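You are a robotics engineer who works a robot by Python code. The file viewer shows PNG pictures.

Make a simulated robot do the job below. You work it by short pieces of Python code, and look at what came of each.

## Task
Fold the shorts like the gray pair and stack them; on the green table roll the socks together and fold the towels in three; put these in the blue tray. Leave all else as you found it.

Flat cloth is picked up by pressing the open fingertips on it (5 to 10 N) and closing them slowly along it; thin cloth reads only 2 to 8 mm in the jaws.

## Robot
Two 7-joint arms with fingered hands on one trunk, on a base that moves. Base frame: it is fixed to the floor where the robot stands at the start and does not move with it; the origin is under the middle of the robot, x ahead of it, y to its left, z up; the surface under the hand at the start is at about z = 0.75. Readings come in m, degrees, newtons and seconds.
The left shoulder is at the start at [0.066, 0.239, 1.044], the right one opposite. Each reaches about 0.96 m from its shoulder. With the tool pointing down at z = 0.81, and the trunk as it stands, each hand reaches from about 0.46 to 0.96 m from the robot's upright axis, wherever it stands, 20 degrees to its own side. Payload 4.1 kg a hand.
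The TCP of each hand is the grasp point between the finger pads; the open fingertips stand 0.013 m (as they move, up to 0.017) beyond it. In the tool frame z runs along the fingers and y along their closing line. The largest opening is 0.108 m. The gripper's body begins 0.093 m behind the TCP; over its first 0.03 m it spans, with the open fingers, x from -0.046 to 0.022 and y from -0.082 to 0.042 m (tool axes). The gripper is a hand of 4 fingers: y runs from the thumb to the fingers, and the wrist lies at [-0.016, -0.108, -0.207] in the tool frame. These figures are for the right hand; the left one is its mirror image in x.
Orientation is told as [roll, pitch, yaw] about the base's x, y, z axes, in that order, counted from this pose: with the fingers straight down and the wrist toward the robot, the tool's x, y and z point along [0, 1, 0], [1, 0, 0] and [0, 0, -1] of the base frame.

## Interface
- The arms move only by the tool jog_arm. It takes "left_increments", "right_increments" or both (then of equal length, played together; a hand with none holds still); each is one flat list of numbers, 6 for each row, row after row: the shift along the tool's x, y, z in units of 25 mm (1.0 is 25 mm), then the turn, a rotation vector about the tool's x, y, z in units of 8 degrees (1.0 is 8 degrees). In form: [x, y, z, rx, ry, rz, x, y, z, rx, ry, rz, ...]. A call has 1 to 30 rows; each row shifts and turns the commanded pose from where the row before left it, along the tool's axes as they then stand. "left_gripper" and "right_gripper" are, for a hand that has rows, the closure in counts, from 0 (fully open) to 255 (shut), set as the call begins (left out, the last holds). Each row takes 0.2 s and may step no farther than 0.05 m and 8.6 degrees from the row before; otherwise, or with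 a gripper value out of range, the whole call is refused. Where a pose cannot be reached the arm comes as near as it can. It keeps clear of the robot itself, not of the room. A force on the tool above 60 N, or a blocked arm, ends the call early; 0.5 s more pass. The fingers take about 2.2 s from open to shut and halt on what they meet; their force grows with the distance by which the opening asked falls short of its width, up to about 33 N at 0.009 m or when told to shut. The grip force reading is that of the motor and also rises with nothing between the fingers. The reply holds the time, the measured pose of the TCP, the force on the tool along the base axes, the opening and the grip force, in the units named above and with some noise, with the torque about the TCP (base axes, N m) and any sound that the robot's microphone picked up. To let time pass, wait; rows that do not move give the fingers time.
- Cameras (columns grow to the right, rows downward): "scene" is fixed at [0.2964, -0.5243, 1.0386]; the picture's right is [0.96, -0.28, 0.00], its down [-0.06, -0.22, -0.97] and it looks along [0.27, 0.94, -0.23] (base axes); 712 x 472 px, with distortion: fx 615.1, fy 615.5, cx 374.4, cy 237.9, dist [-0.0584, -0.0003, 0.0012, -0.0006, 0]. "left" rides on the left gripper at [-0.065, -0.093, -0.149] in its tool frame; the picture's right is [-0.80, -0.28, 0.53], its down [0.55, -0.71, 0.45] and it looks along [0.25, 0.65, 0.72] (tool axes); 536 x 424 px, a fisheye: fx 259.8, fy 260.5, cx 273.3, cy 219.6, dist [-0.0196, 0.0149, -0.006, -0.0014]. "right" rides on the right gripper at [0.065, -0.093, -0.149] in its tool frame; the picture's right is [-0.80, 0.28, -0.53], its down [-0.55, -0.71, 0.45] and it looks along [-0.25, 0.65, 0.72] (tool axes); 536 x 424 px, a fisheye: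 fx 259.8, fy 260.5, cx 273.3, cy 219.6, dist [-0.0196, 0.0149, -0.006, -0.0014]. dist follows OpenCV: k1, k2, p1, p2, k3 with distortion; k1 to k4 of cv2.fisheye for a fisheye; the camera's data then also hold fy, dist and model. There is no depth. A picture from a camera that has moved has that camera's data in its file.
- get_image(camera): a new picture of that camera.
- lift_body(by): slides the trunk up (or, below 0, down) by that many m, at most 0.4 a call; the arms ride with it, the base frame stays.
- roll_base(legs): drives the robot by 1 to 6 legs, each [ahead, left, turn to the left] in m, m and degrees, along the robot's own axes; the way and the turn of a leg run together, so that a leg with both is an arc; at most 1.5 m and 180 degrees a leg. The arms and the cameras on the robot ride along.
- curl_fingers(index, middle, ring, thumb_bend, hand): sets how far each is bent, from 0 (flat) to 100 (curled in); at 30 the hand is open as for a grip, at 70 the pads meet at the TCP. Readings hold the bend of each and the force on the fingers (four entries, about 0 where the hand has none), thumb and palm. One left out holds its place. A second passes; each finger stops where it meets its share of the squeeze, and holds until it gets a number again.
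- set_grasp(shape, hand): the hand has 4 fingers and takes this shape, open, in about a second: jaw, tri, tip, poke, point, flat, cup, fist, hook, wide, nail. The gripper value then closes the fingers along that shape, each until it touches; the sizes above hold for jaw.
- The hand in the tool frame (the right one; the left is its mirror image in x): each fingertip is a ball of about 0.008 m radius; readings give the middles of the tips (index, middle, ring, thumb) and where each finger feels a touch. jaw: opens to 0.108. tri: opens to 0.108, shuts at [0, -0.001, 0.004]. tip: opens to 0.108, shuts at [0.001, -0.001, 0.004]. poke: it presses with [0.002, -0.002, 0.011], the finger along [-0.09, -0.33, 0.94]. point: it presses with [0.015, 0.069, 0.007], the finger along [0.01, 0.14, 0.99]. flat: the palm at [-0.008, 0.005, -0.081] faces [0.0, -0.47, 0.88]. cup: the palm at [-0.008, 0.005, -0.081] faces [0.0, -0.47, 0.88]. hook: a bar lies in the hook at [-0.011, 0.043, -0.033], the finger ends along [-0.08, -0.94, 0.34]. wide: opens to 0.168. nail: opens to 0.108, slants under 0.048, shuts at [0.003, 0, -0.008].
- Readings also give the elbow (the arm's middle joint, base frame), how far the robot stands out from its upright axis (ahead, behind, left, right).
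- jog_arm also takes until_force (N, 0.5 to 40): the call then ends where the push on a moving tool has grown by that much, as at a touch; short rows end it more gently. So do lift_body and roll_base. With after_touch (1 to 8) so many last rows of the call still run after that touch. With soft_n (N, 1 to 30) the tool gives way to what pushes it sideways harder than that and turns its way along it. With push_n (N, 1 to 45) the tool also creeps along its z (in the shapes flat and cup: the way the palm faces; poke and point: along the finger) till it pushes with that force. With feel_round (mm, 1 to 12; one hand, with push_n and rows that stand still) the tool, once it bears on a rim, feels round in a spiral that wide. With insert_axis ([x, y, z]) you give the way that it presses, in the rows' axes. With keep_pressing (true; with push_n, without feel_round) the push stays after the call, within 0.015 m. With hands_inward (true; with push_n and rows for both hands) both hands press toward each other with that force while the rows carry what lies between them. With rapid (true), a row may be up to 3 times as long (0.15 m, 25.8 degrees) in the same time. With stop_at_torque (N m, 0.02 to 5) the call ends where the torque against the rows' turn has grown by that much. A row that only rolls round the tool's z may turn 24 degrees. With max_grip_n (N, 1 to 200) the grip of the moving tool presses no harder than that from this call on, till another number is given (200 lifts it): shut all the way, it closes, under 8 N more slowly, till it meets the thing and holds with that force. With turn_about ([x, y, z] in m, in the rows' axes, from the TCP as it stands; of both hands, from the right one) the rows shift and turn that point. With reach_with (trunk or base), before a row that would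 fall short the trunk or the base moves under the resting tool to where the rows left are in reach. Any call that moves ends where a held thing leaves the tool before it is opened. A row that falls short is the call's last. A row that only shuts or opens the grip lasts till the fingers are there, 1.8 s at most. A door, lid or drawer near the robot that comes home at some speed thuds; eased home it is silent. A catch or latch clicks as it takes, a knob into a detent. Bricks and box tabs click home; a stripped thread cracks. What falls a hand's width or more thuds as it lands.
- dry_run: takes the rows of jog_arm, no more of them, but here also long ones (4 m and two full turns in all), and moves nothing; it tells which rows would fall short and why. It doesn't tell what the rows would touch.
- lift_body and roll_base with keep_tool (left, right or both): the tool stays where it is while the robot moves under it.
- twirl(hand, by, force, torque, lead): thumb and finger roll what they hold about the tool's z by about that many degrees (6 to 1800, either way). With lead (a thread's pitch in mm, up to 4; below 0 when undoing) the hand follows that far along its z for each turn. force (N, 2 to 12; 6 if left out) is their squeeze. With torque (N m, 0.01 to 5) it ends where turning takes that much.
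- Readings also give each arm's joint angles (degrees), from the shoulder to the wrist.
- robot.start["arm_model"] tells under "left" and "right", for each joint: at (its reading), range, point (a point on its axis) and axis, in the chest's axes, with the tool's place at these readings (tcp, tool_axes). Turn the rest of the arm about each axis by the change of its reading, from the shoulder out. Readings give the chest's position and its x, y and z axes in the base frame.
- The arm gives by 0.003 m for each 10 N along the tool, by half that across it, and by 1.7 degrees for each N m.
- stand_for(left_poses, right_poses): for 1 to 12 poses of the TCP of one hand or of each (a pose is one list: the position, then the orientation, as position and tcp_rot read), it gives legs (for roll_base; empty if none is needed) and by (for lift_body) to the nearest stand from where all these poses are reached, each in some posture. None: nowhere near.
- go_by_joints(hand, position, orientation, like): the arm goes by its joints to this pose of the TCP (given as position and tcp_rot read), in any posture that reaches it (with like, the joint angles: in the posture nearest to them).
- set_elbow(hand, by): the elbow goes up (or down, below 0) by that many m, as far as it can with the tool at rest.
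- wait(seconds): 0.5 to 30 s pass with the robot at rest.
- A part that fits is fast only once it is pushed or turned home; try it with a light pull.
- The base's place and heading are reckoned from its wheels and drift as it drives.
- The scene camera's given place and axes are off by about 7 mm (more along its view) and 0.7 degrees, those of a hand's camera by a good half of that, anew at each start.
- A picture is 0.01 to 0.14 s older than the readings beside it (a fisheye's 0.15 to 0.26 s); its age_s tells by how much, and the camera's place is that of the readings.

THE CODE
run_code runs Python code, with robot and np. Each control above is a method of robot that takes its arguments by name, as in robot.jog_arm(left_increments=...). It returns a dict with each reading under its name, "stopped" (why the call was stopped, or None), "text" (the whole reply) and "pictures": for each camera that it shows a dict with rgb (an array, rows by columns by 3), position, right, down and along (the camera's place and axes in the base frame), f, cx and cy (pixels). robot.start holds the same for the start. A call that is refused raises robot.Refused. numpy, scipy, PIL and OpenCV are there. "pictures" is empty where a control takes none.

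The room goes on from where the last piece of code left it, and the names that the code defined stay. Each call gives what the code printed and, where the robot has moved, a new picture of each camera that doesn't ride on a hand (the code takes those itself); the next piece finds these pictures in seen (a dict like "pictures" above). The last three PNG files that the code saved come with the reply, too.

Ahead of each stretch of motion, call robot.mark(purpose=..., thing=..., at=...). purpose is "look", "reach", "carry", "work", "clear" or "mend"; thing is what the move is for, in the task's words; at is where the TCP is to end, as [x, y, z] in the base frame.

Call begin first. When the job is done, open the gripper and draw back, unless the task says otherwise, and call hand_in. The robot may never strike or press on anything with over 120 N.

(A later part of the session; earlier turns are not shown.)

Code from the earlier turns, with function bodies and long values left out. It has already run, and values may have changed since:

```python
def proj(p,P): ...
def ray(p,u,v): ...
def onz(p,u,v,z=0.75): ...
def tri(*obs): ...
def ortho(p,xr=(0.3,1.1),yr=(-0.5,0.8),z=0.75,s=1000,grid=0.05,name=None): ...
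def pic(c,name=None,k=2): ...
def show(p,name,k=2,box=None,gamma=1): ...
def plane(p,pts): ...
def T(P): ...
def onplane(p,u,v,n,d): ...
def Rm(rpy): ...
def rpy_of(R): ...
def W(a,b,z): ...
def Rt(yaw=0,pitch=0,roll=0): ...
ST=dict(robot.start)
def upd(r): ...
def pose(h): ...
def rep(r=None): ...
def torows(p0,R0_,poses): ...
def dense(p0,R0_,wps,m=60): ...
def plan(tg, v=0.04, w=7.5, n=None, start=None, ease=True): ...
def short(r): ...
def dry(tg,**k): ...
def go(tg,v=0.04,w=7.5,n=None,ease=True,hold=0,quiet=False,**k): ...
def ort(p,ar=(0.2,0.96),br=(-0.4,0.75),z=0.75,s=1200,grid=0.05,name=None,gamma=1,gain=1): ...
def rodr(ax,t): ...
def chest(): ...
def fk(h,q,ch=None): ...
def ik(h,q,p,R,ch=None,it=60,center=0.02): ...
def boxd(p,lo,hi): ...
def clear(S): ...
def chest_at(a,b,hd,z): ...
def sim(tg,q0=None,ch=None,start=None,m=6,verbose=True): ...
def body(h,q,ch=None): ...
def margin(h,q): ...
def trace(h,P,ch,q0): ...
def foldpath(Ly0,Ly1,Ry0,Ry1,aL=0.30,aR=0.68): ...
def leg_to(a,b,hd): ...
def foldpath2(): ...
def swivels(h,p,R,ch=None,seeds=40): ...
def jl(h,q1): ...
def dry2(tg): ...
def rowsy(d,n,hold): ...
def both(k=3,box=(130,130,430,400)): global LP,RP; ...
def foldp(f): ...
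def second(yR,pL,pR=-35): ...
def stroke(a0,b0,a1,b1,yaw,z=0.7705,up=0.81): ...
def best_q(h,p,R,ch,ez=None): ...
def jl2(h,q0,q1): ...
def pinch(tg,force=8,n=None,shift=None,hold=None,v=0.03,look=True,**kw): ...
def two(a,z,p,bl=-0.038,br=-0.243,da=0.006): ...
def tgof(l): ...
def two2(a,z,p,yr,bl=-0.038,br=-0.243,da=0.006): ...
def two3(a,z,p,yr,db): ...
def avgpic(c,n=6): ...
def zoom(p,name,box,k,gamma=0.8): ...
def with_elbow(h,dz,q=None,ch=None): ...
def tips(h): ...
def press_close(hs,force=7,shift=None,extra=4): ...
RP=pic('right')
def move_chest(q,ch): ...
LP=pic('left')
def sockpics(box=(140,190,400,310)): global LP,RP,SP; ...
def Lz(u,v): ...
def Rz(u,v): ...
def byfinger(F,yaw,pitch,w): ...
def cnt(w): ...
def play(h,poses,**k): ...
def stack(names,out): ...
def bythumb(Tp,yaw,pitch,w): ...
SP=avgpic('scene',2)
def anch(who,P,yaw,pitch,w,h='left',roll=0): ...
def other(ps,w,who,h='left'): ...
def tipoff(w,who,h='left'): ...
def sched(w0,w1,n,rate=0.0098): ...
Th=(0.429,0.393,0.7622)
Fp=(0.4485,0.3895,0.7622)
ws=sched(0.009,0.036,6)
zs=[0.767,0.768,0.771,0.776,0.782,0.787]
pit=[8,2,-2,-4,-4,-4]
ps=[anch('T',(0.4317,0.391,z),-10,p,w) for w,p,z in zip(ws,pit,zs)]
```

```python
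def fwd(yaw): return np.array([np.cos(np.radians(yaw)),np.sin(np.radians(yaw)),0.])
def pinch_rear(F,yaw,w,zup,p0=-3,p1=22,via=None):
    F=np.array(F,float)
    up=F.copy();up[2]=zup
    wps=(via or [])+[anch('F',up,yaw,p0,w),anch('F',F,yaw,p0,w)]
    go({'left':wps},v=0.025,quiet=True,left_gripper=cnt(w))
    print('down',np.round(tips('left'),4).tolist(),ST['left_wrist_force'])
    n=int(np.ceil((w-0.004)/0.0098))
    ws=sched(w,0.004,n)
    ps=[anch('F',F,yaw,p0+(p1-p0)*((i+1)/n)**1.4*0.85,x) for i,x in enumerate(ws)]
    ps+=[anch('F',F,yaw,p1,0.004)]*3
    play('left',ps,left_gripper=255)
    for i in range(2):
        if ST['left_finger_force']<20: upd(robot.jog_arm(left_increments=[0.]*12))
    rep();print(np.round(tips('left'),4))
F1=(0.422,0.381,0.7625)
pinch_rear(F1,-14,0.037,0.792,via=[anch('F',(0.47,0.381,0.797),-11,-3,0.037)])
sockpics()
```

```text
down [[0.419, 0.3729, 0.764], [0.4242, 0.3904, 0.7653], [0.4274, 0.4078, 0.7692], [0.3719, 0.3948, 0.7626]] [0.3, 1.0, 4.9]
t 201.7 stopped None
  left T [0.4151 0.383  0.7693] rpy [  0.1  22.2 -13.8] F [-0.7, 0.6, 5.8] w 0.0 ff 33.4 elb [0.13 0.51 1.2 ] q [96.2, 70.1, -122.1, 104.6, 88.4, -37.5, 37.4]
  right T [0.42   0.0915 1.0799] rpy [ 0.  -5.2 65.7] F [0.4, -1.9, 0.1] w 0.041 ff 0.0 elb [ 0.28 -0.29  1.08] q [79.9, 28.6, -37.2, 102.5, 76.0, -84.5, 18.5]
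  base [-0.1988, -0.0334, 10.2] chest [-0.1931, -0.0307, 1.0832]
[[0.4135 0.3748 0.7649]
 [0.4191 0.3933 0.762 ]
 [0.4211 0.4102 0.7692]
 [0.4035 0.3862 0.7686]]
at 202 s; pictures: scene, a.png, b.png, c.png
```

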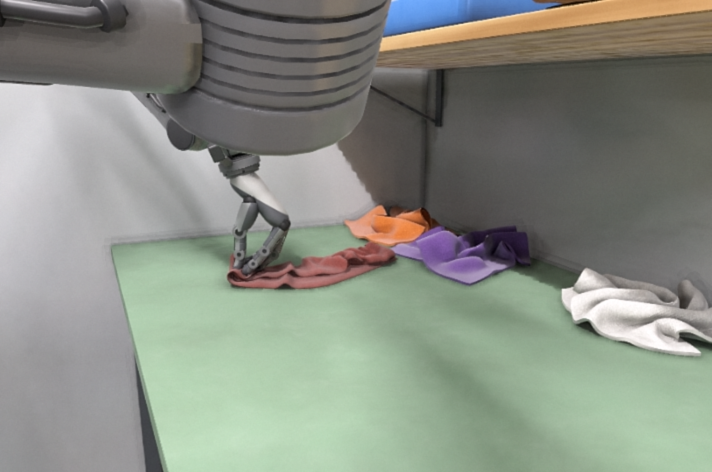

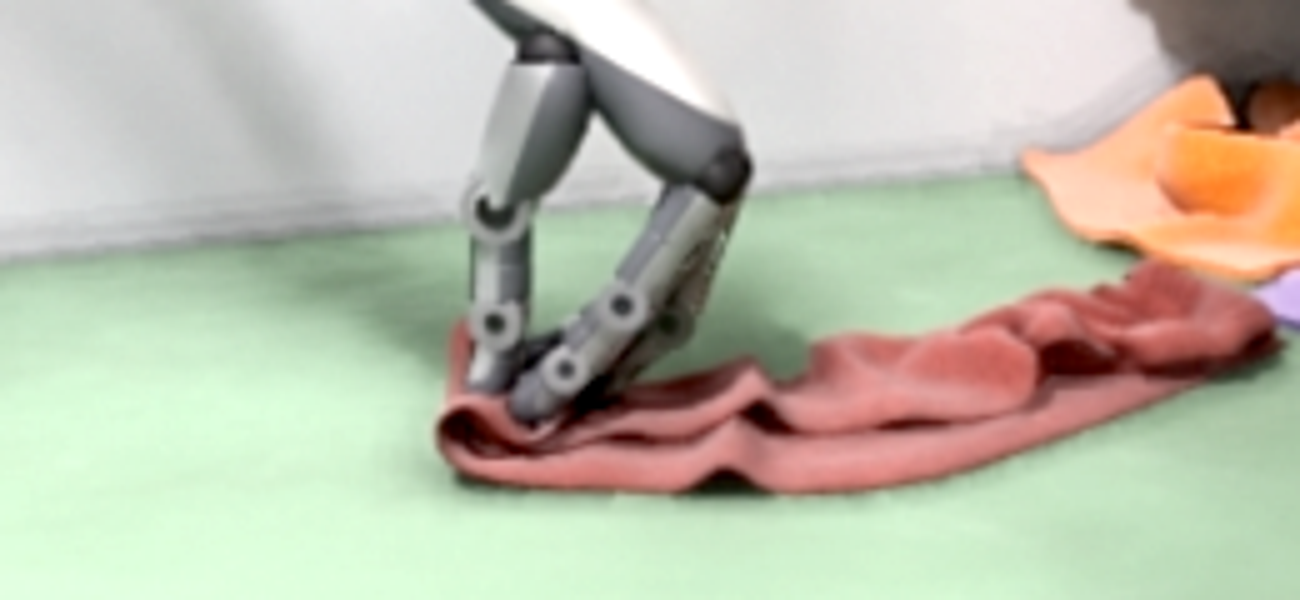

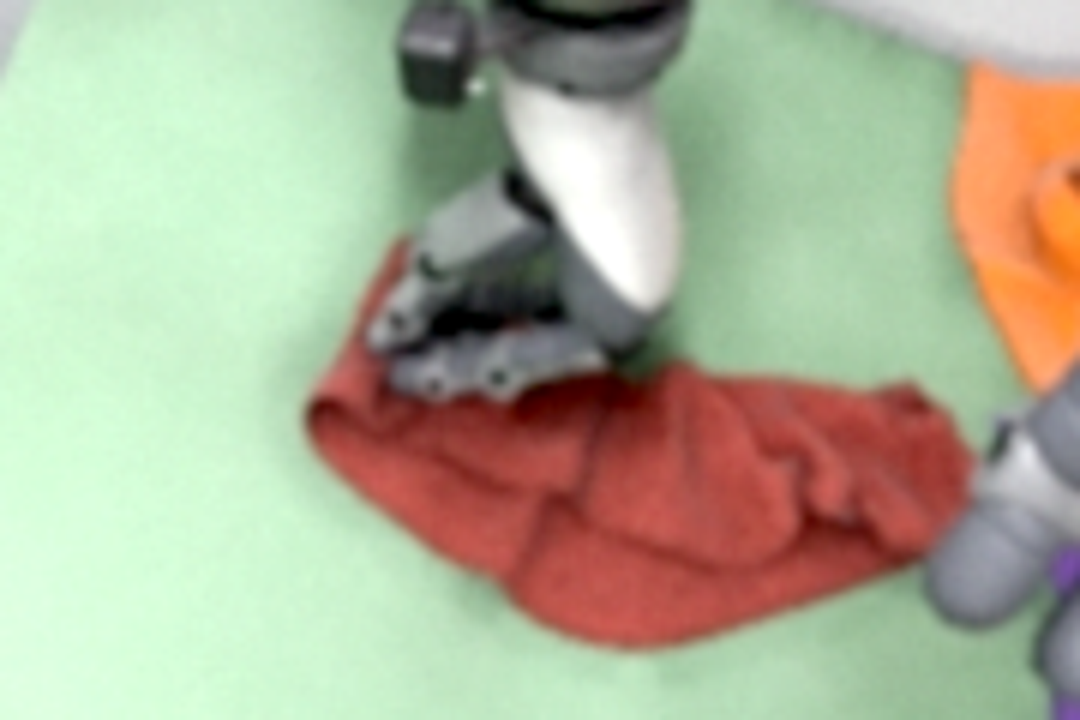

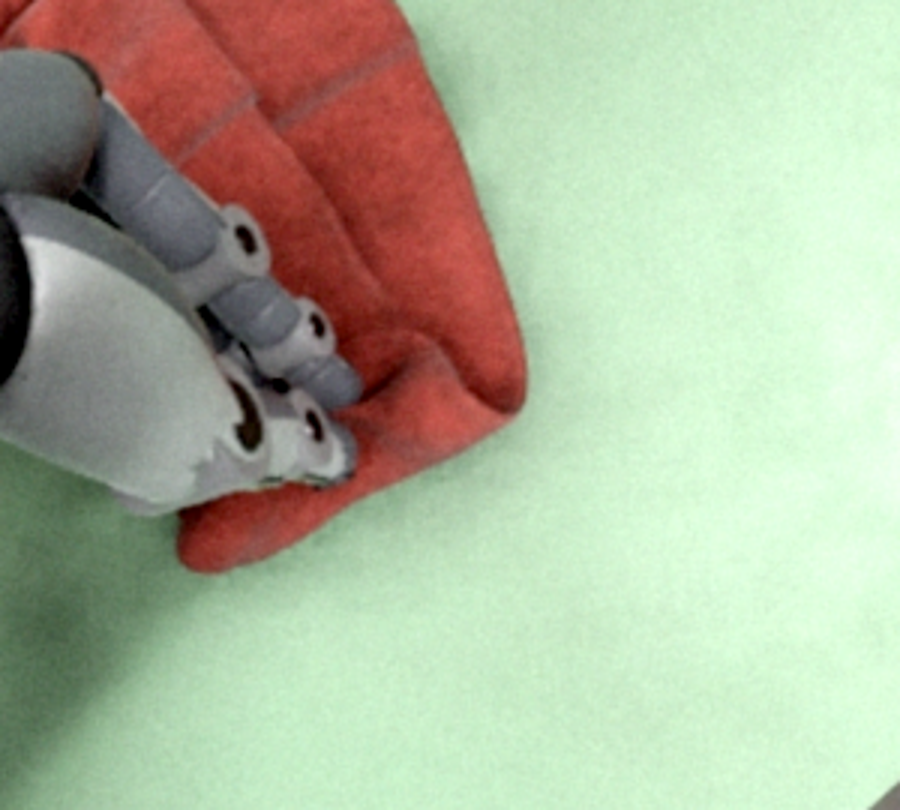

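```python
def pinch_low(F,yaw,w,zT=0.7565,via=None,pmax=13,zup=None,h='left'):
    F=np.array(F,float)
    def pt(x): return -min(pmax,np.degrees(np.arcsin((F[2]-zT)/(x+0.017))))
    up=F.copy();up[2]=zup or F[2]+0.02
    wps=(via or [])+[anch('F',up,yaw,pt(w),w,h),anch('F',F,yaw,pt(w),w,h)]
    go({h:wps},v=0.025,quiet=True,**{h+'_gripper':cnt(w)})
    print('down',np.round(tips(h),4).tolist(),ST[h+'_wrist_force'],ST[h+'_finger forces'])
    n=int(np.ceil((w-0.006)/0.0098))
    ps=[anch('F',F,yaw,pt(x),x,h) for x in sched(w,0.006,n)]
    ps+=[ps[-1]]*3
    play(h,ps,**{h+'_gripper':255})
    for i in range(2):
        if ST[h+'_finger_force']<20: upd(robot.jog_arm(**{h+'_increments':[0.]*12}))
    rep();print(np.round(tips(h),4))
robot.mark(purpose='mend',thing='socks: pinch the rear fold again',at=[float(x) for x in W(0.418,0.382,0.765)])
pinch_low((0.430,0.379,0.763),-14,0.048,via=[anch('F',(0.421,0.381,0.785),-14,15,0.02)],zup=0.787)
sockpics()
```

```text
down [[0.4266, 0.3705, 0.7644], [0.4311, 0.3894, 0.7656], [0.4363, 0.4064, 0.7693], [0.3664, 0.398, 0.7604]] [-0.2, 0.9, 9.5] [0.0, 0.0, 0.0, 0.0, 8.9, 0.0]
t 206.6 stopped None
  left T [0.4171 0.383  0.7669] rpy [ -0.4 -12.6 -13.7] F [-6.8, 1.7, 17.2] w 0.0004 ff 32.5 elb [0.02 0.6  1.1 ] q [56.9, 85.1, -92.2, 112.2, 4.1, -21.8, 92.0]
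  right T [0.4192 0.0914 1.0806] rpy [ 0.  -5.2 65.7] F [-0.4, -2.6, -0.4] w 0.041 ff 0.0 elb [ 0.28 -0.29  1.08] q [79.9, 28.6, -37.2, 102.2, 76.1, -84.4, 18.2]
  base [-0.1988, -0.0334, 10.2] chest [-0.1954, -0.0311, 1.0832]
[[0.4109 0.3769 0.7641]
 [0.4162 0.3929 0.7641]
 [0.4253 0.4099 0.7669]
 [0.3959 0.3891 0.7594]]
at 207 s; pictures: scene, a.png, b.png, c.png
```

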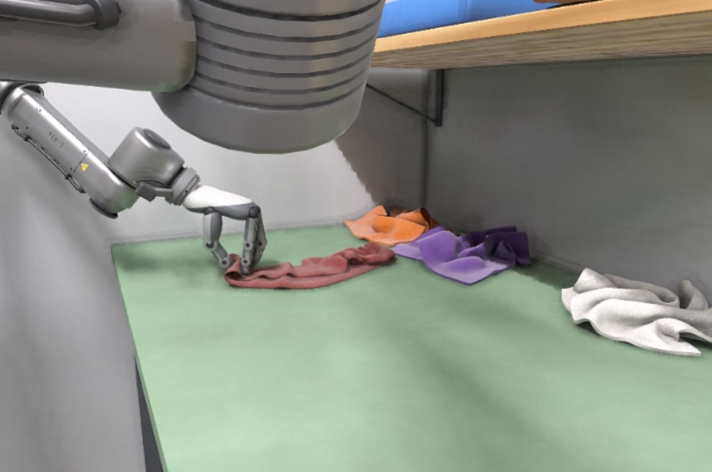

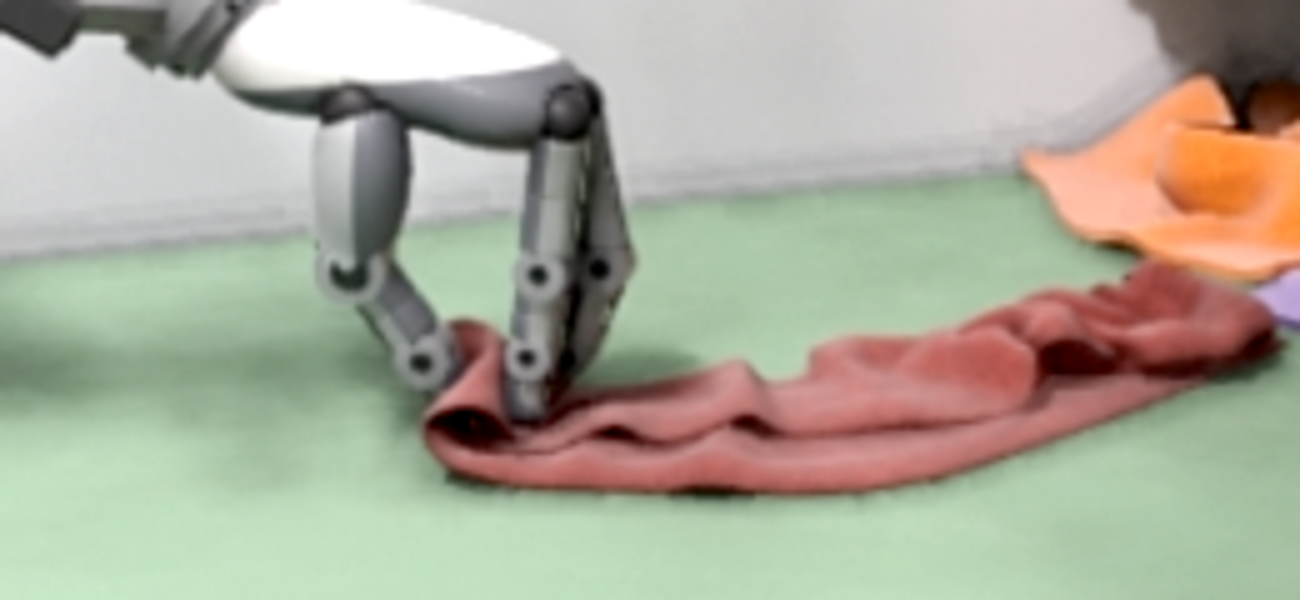

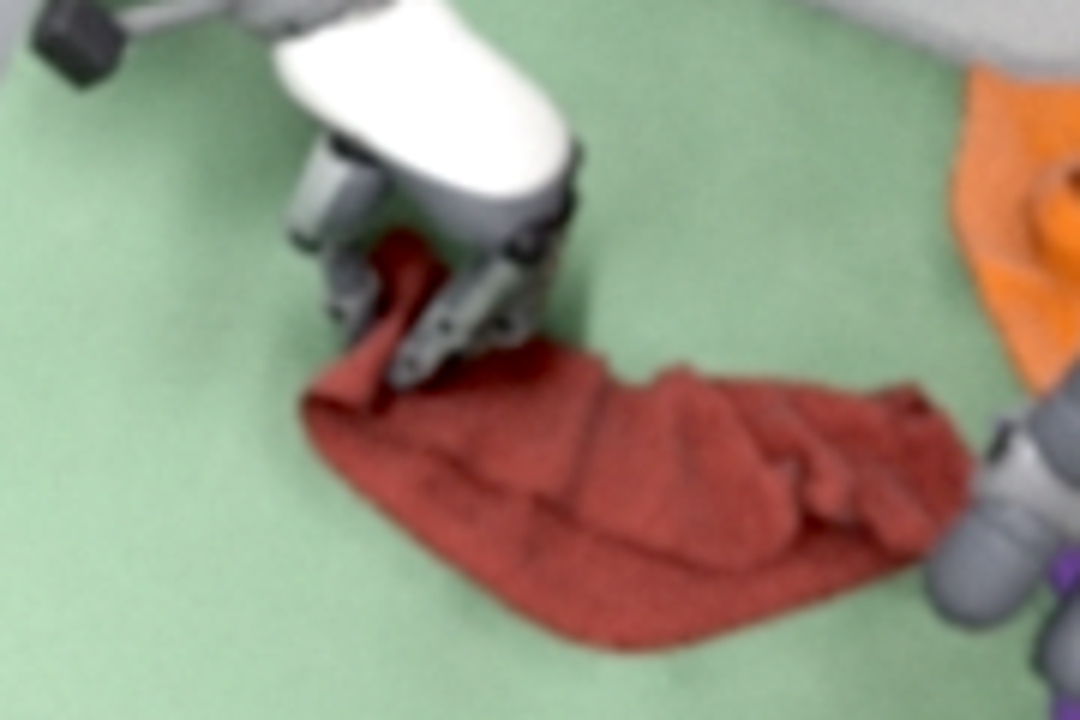

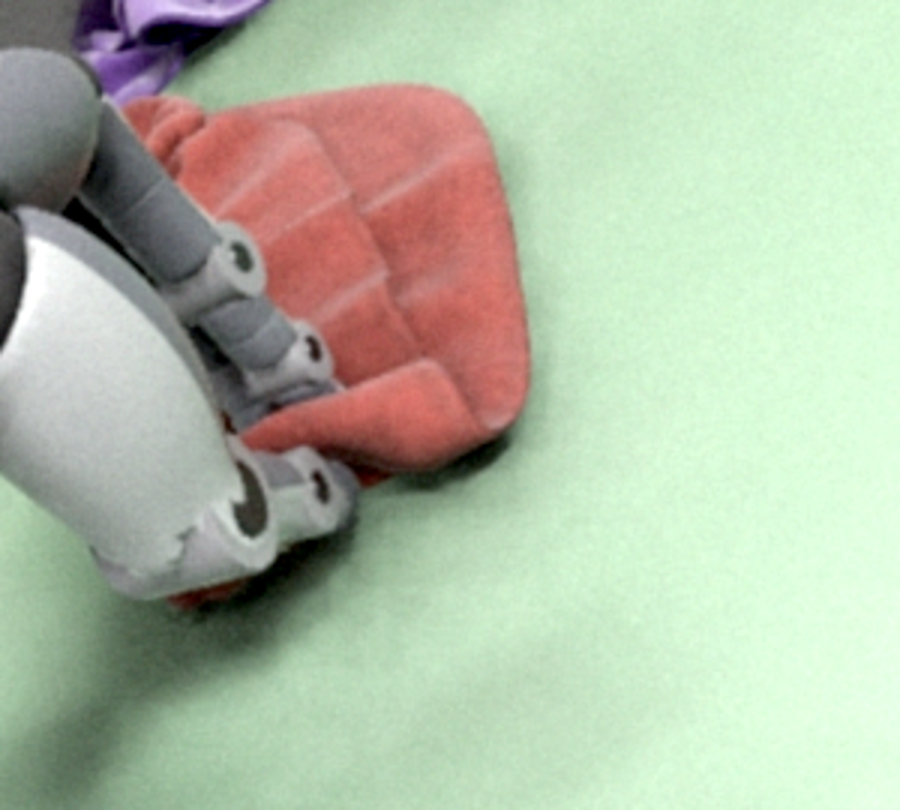

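```python
robot.mark(purpose='work',thing='socks: roll one half turn',at=[float(x) for x in W(0.484,0.372,0.772)])
wp=[(0.421,0.383,0.783,-13,-2),(0.437,0.380,0.797,-11,14),(0.460,0.376,0.796,-9,29),(0.477,0.373,0.784,-7,40),(0.484,0.372,0.773,-6,44)]
tg={'left':[(W(a,b,z),Rt(y,p)) for a,b,z,y,p in wp]}
sim(tg)
go(tg,v=0.015,w=6.5);print(np.round(tips('left'),4))
sockpics()
```

```text
err {'left': np.float64(0.0)} clear {'left': (np.float64(0.031), 'palm-table', 5.0)} mutual (np.float64(0.187), 'cam/fing', 3.2)
t 209.3 stopped None
  left T [0.4864 0.3709 0.7662] rpy [ 0.  43.6 -6.1] F [-1.1, 0.5, 0.6] w 0.0 ff 32.6 elb [0.23 0.4  1.13] q [88.3, 46.1, -110.2, 59.1, 118.3, -69.9, 14.3]
  right T [0.42   0.0916 1.0801] rpy [ 0.  -5.2 65.7] F [0.4, -1.1, 0.1] w 0.041 ff 0.0 elb [ 0.28 -0.29  1.08] q [80.0, 28.7, -37.2, 102.7, 76.1, -84.5, 18.7]
  base [-0.1988, -0.0334, 10.2] chest [-0.192, -0.0305, 1.083]
[[0.4807 0.3641 0.7684]
 [0.4842 0.3817 0.767 ]
 [0.4903 0.3986 0.765 ]
 [0.4676 0.3738 0.7802]]
at 210 s; pictures: scene, a.png, b.png, c.png
```

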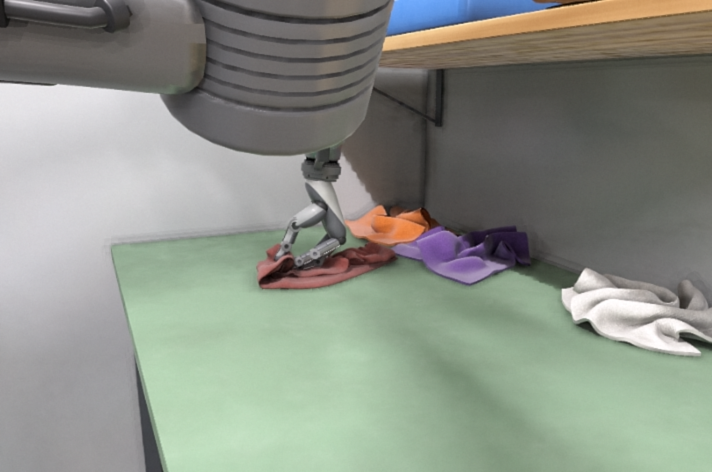

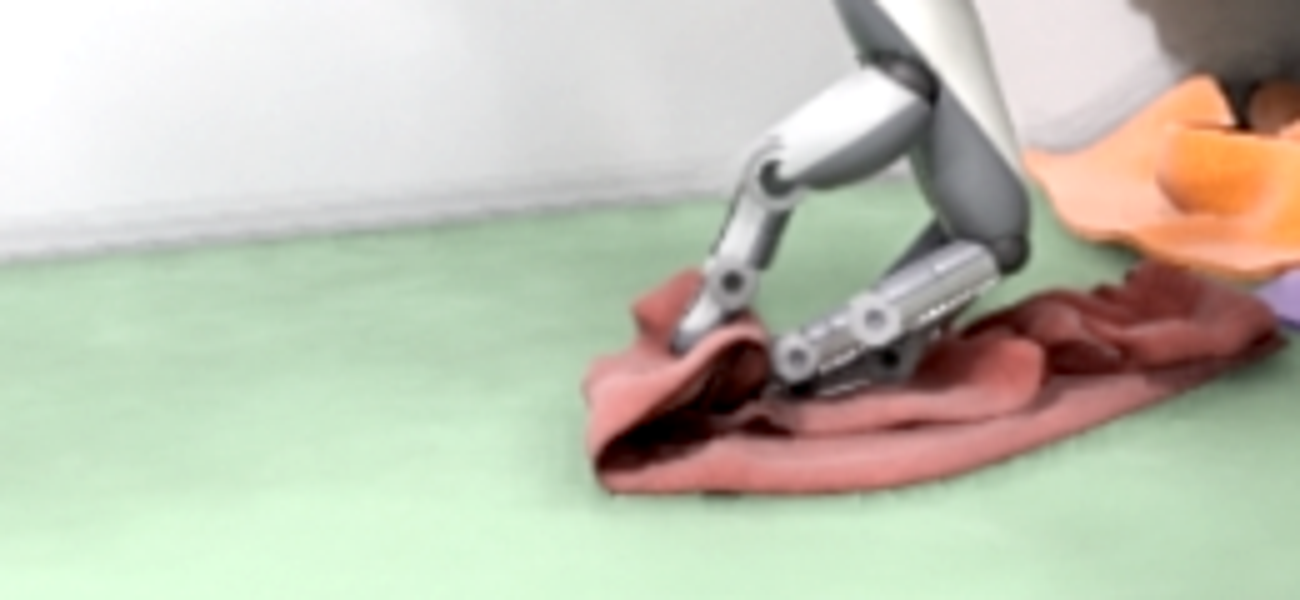

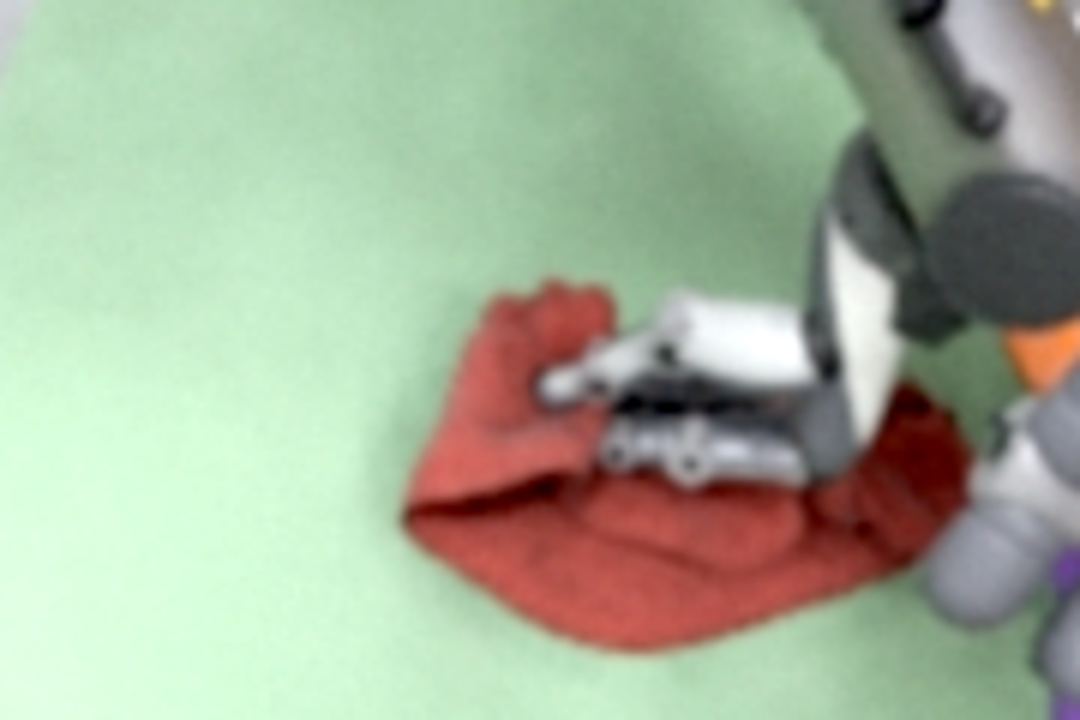

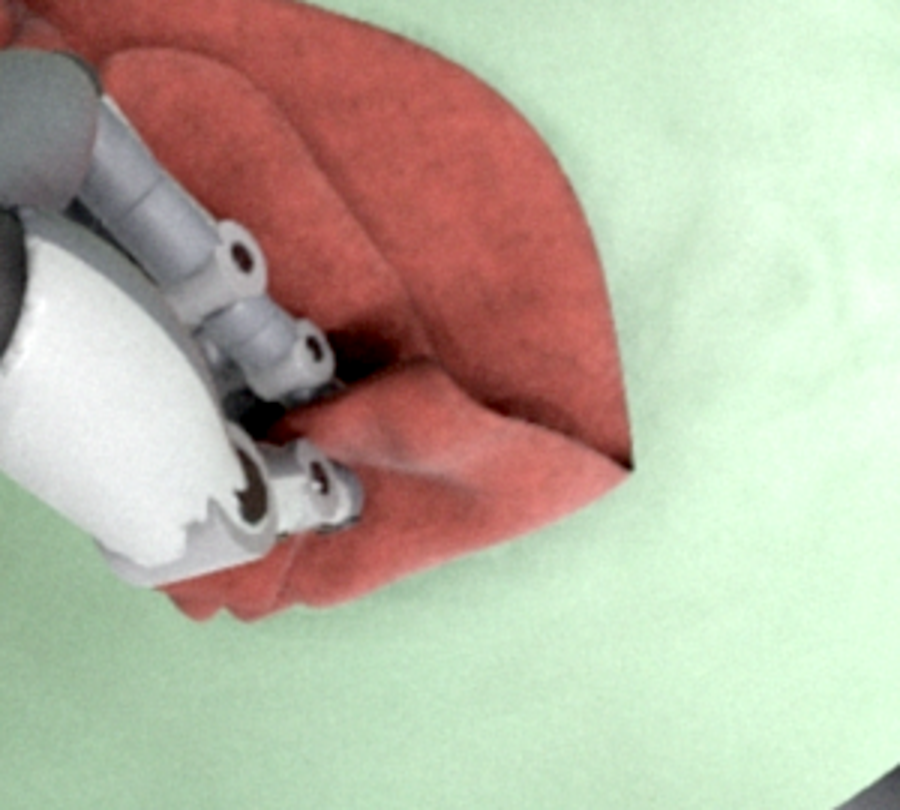

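```python
robot.mark(purpose='reach',thing='socks: rear fold for the next half turn',at=[float(x) for x in W(0.45,0.372,0.766)])
wp=[(0.487,0.371,0.771,-6,42),(0.493,0.371,0.777,-6,38),(0.502,0.370,0.783,-6,33),(0.510,0.370,0.792,-6,27),(0.510,0.370,0.805,-6,20),(0.500,0.371,0.815,-6,13),(0.488,0.372,0.818,-6,6),(0.478,0.373,0.818,-6,0)]
play('left',[(W(a,b,z),Rt(y,p)) for a,b,z,y,p in wp],left_gripper=cnt(0.022));rep();print(np.round(tips('left'),4))
sockpics()
```

```text
t 213.1 stopped None
  left T [0.4776 0.3736 0.8183] rpy [ 0.2 -0.2 -5.8] F [-0.2, -0.4, -0.4] w 0.0226 ff 0.0 elb [0.1  0.54 1.19] q [91.9, 76.5, -117.8, 108.8, 47.6, -29.6, 74.6]
  right T [0.4205 0.0917 1.0796] rpy [ 0.  -5.2 65.7] F [0.6, -2.0, 0.8] w 0.041 ff 0.1 elb [ 0.28 -0.29  1.08] q [80.0, 28.7, -37.2, 102.6, 76.2, -84.5, 18.5]
  base [-0.1988, -0.0334, 10.2] chest [-0.1925, -0.0301, 1.0826]
[[0.4951 0.3626 0.8143]
 [0.4969 0.3807 0.8143]
 [0.4993 0.3994 0.8183]
 [0.4587 0.3767 0.8149]]
at 213 s; pictures: scene, a.png, b.png, c.png
```

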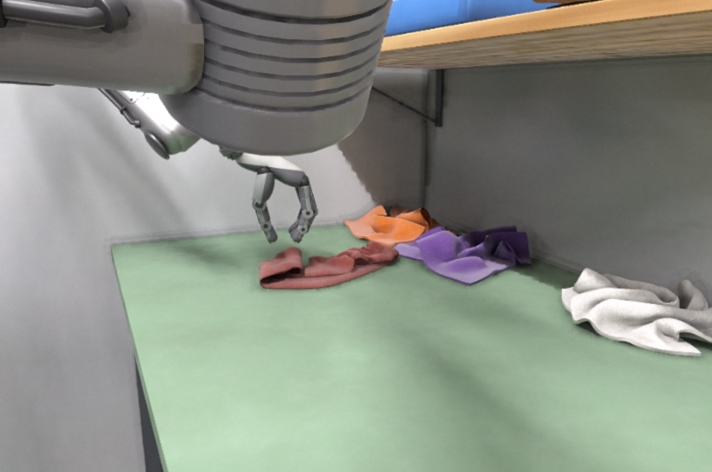

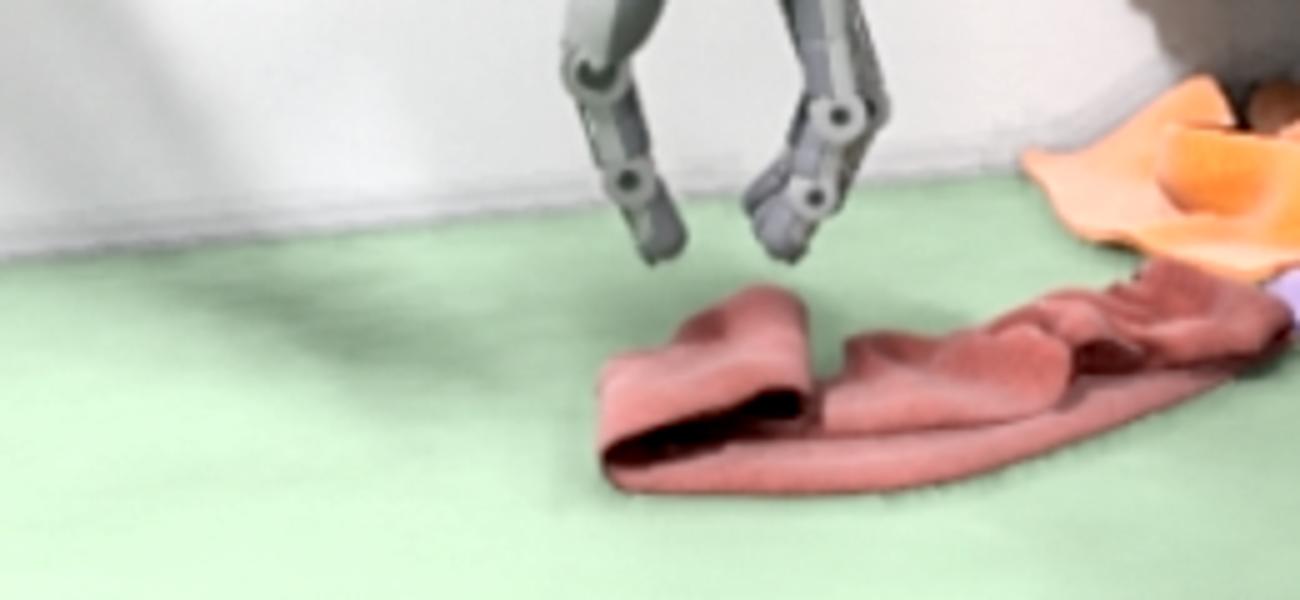

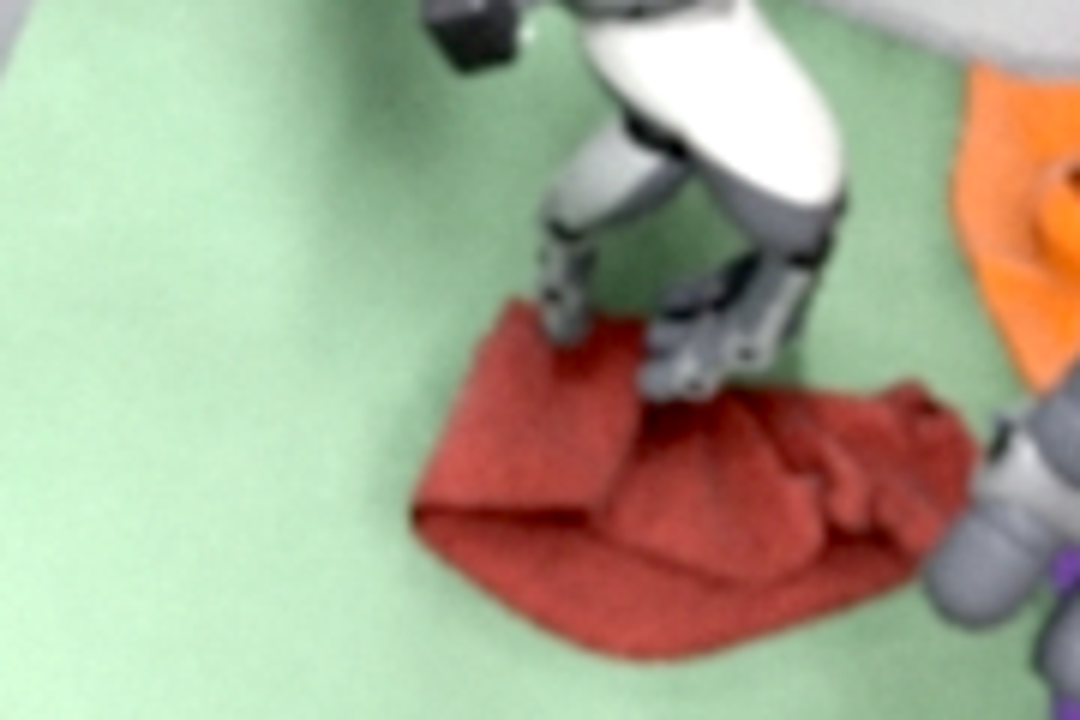

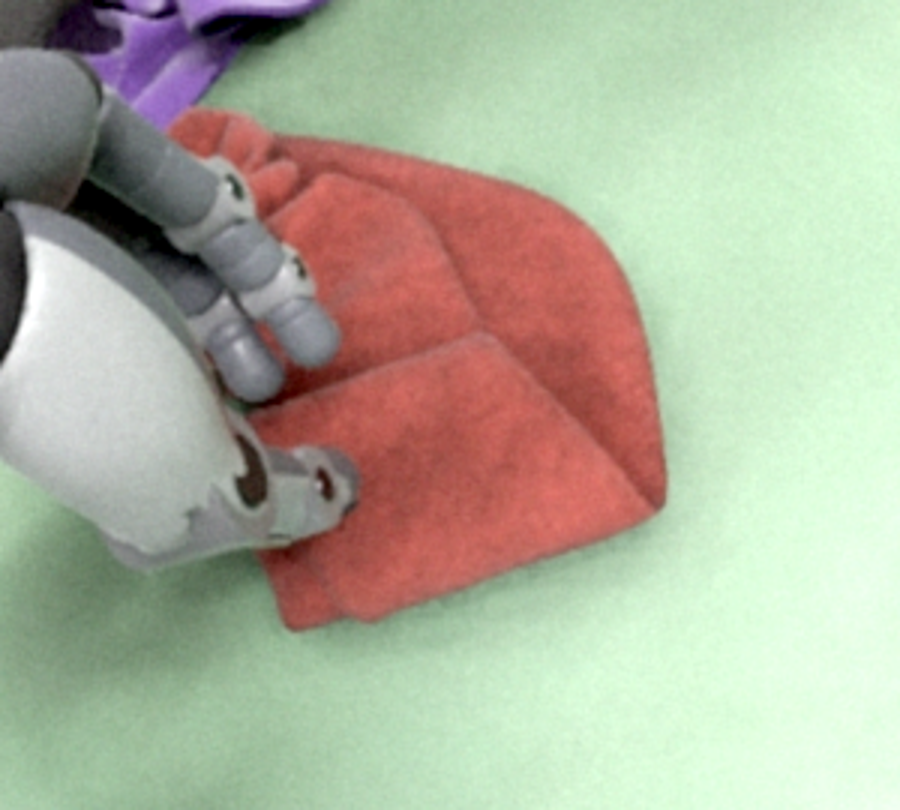

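```python
for nm,l,r_,s in [('rear right',(662,505),(415,515),(603,460)),('front right',(485,335),(600,508),(800,395)),('rear left',(292,628),(515,300),(690,325))]:
    X,e=tri((LP,*Lz(*l)),(RP,*Rz(*r_)),(SP,140+s[0]/5,190+s[1]/5));print(nm,np.round(T(X),3),e)
ort(LP,(0.40,0.66),(0.27,0.47),z=0.765,s=3500,grid=0.02,name='a.png')
ort(RP,(0.40,0.72),(0.25,0.50),z=0.758,s=2800,grid=0.02,name='b.png')
```

```text
rear right [0.43  0.319 0.76 ] [array([-1.6, -1.9]), array([0.8, 0.7]), array([-2.8,  0.3])]
front right [0.498 0.333 0.769] [array([-1.2,  0.9]), array([1.2, 1.3]), array([-2.1, -0.2])]
rear left [0.469 0.425 0.767] [array([ -2.4, -13.4]), array([4.6, 0.9]), array([-13.9,   3.5])]
at 213 s; pictures: a.png, b.png
```

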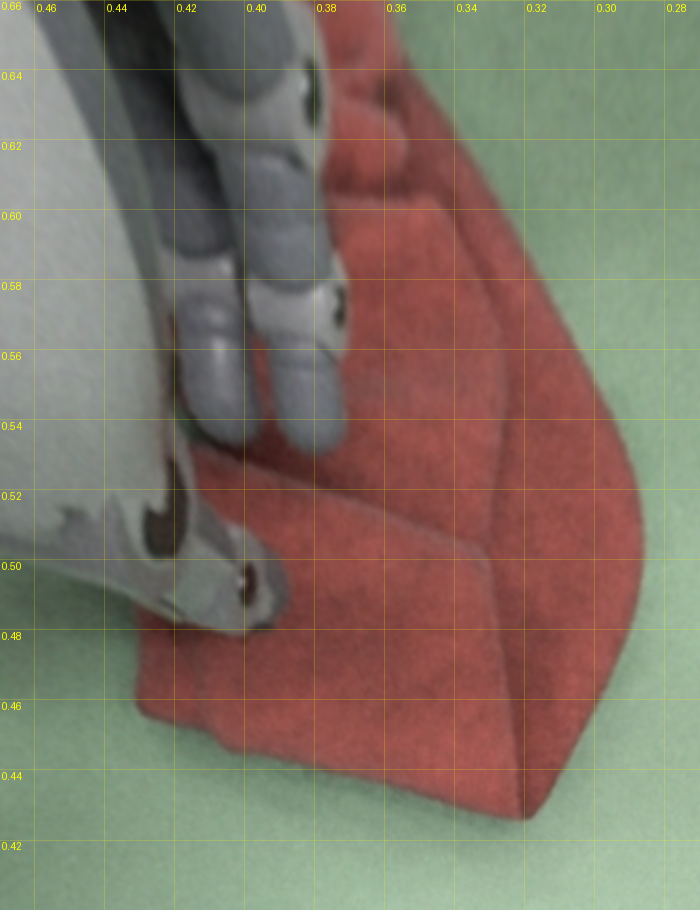

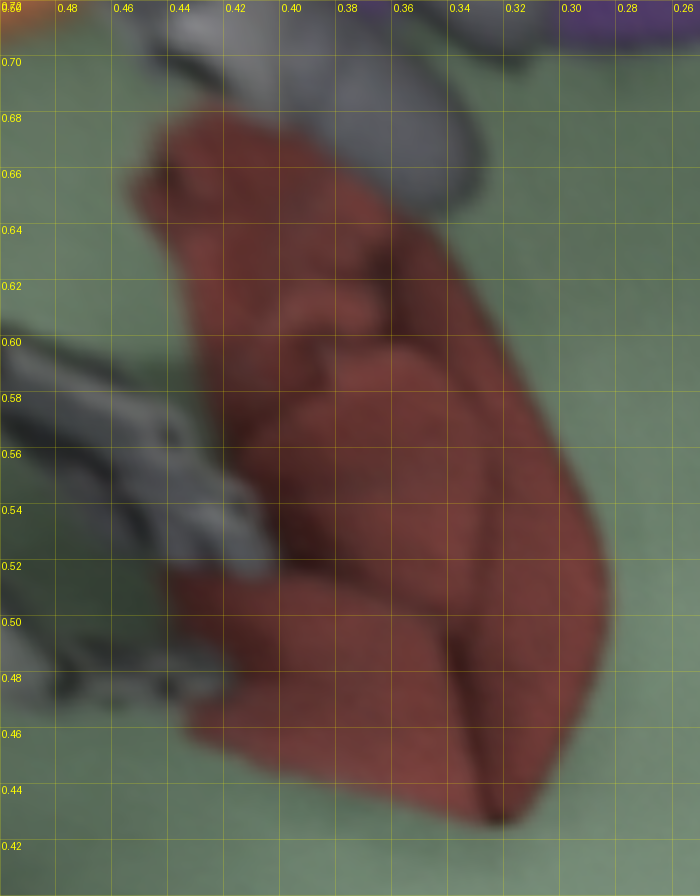

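```python
wp2=[(0.470,0.368,0.790,-11,0),(0.490,0.369,0.808,-4,14),(0.518,0.371,0.810,6,29),(0.540,0.373,0.797,14,39),(0.550,0.374,0.781,18,43)]
st=anch('F',(0.474,0.366,0.7665),-14,-13,0.006)
q,_,_,_=sim({'left':[st]+[(W(a,b,z),Rt(y,p)) for a,b,z,y,p in wp2]});print(np.round(q['left']))
q,_,_,_=sim({'left':[st]+[(W(a+0.07,b+0.02,z),Rt(20,p)) for a,b,z,y,p in wp2]});print(np.round(q['left']))
pinch_low((0.475,0.366,0.7665),-14,0.049,zT=0.7598,zup=0.80)
sockpics()
```

```text
err {'left': np.float64(0.014)} clear {'left': (np.float64(0.016), 'wrist-shelf', 4.8)} mutual (np.float64(0.169), 'fore/fing', 5.5)
[ 77.  34. -71.  26.  90. -88.  24.]
err {'left': np.float64(0.0761)} clear {'left': (np.float64(-0.003), 'wrist-shelf', 4.0)} mutual (np.float64(0.158), 'fore/fing', 4.2)
[ 79.  29. -73.  16.  91. -86.  20.]
down [[0.4713, 0.3576, 0.7675], [0.4761, 0.375, 0.7673], [0.4815, 0.3936, 0.7715], [0.4126, 0.3849, 0.7621]] [-0.1, -0.7, 1.9] [0.0, 0.0, 0.1, 0.0, 0.1, 0.0]
t 217.3 stopped None
  left T [0.4642 0.3692 0.7687] rpy [  0.  -12.9 -13.9] F [-0.4, 0.1, 5.7] w 0.0 ff 32.6 elb [0.06 0.58 1.1 ] q [62.8, 79.7, -95.3, 106.7, 9.8, -21.9, 89.2]
  right T [0.4202 0.0916 1.0798] rpy [ 0.  -5.2 65.7] F [1.2, -2.0, -0.1] w 0.041 ff 0.2 elb [ 0.28 -0.29  1.08] q [80.0, 28.7, -37.2, 102.5, 76.2, -84.4, 18.4]
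  base [-0.1988, -0.0334, 10.2] chest [-0.1933, -0.0303, 1.0826]
[[0.4668 0.3581 0.7649]
 [0.4724 0.3745 0.7654]
 [0.4722 0.3958 0.7681]
 [0.4524 0.3715 0.7617]]
at 217 s; pictures: scene, a.png, b.png, c.png
```

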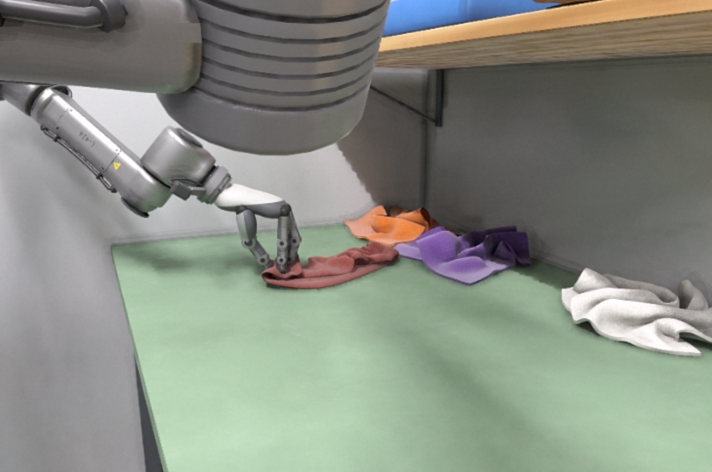

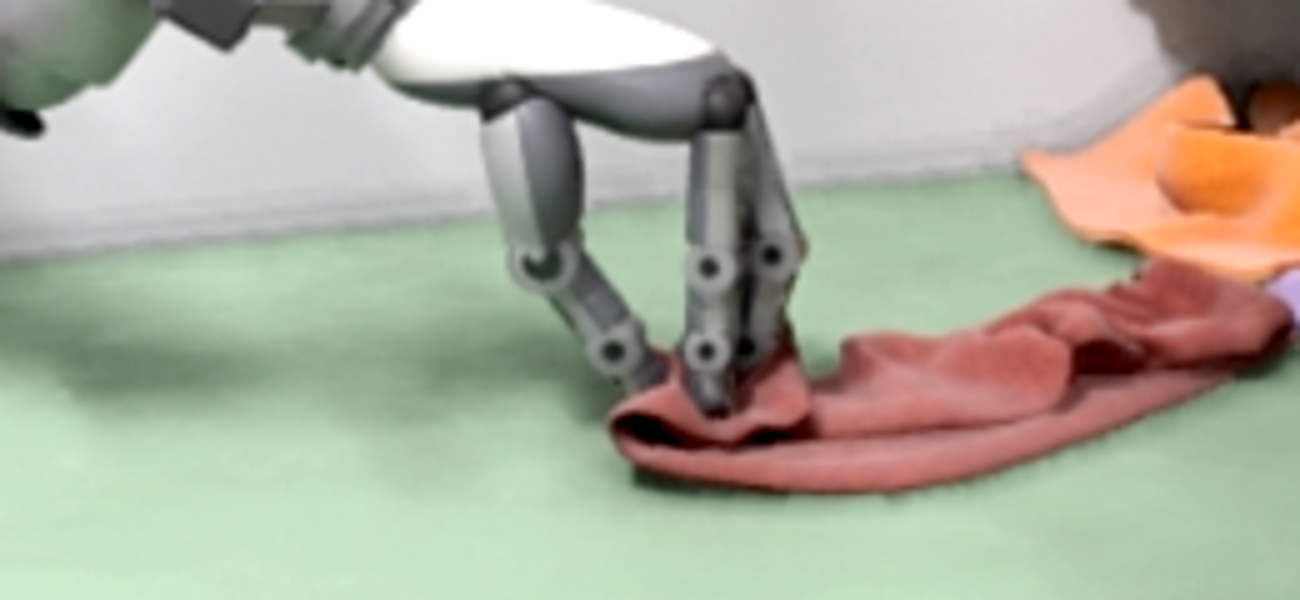

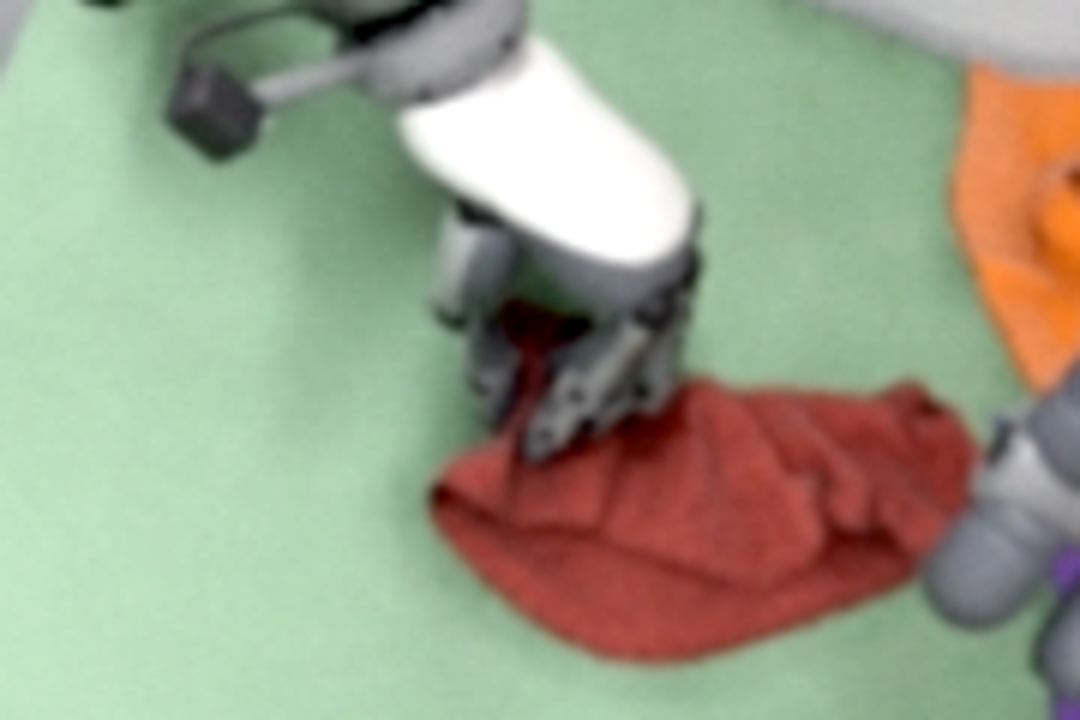

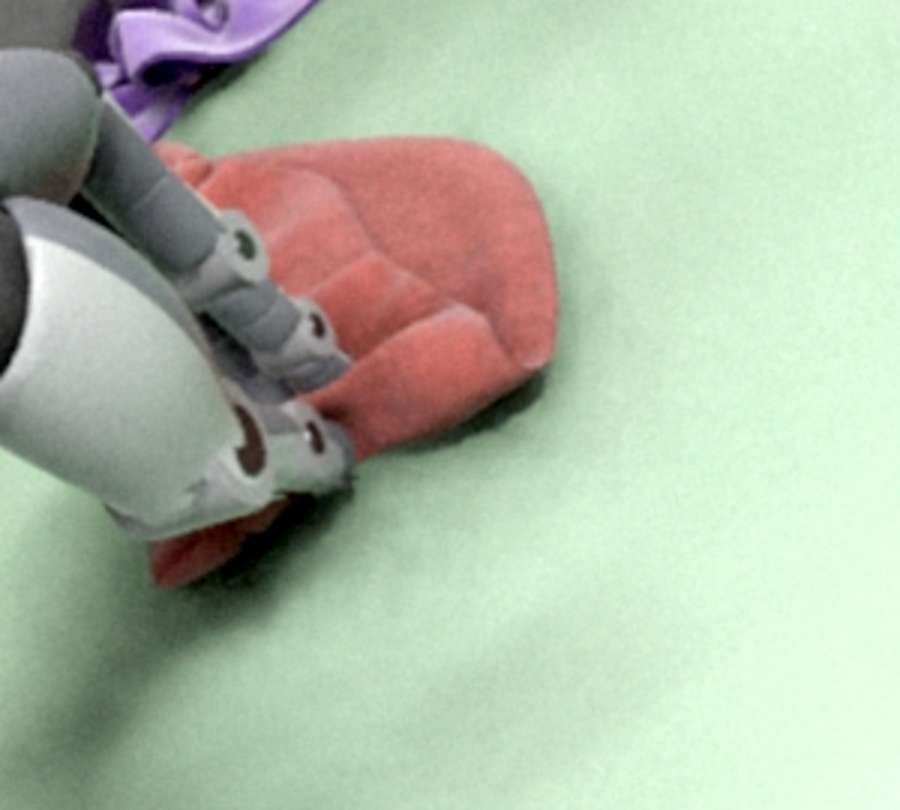

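```python
robot.mark(purpose='work',thing='socks: draw the pair clear of the shelf and the towel, then roll on',at=[float(x) for x in W(0.365,0.36,0.776)])
tg={'left':[(W(0.452,0.369,0.775),Rt(-13,-10)),(W(0.365,0.362,0.777),Rt(-12,0))]}
q,_,_,_=sim(tg);print(np.round(q['left']))
go(tg,v=0.022)
sockpics()
ort(RP,(0.30,0.66),(0.25,0.50),z=0.758,s=2600,grid=0.02,name='b.png')
```

```text
err {'left': np.float64(0.0)} clear {'left': (np.float64(0.062), 'elbow-lwall', 2.0)} mutual (np.float64(0.262), 'wrist/fing', 1.5)
[ 66.  87. -96. 125.  33. -36.  73.]
t 220.0 stopped None
  left T [0.3651 0.361  0.7754] rpy [ -0.2   0.2 -11.9] F [0.4, 0.5, 0.1] w 0.0 ff 33.3 elb [0.03 0.59 1.16] q [77.6, 86.8, -111.7, 124.5, 26.8, -32.0, 81.0]
  right T [0.4205 0.0917 1.0796] rpy [ 0.  -5.2 65.7] F [0.8, -1.1, -0.3] w 0.041 ff 0.0 elb [ 0.28 -0.29  1.08] q [79.9, 28.8, -37.3, 102.5, 76.1, -84.3, 18.4]
  base [-0.1988, -0.0334, 10.2] chest [-0.193, -0.03, 1.0834]
at 220 s; pictures: scene, a.png, c.png, b.png
```

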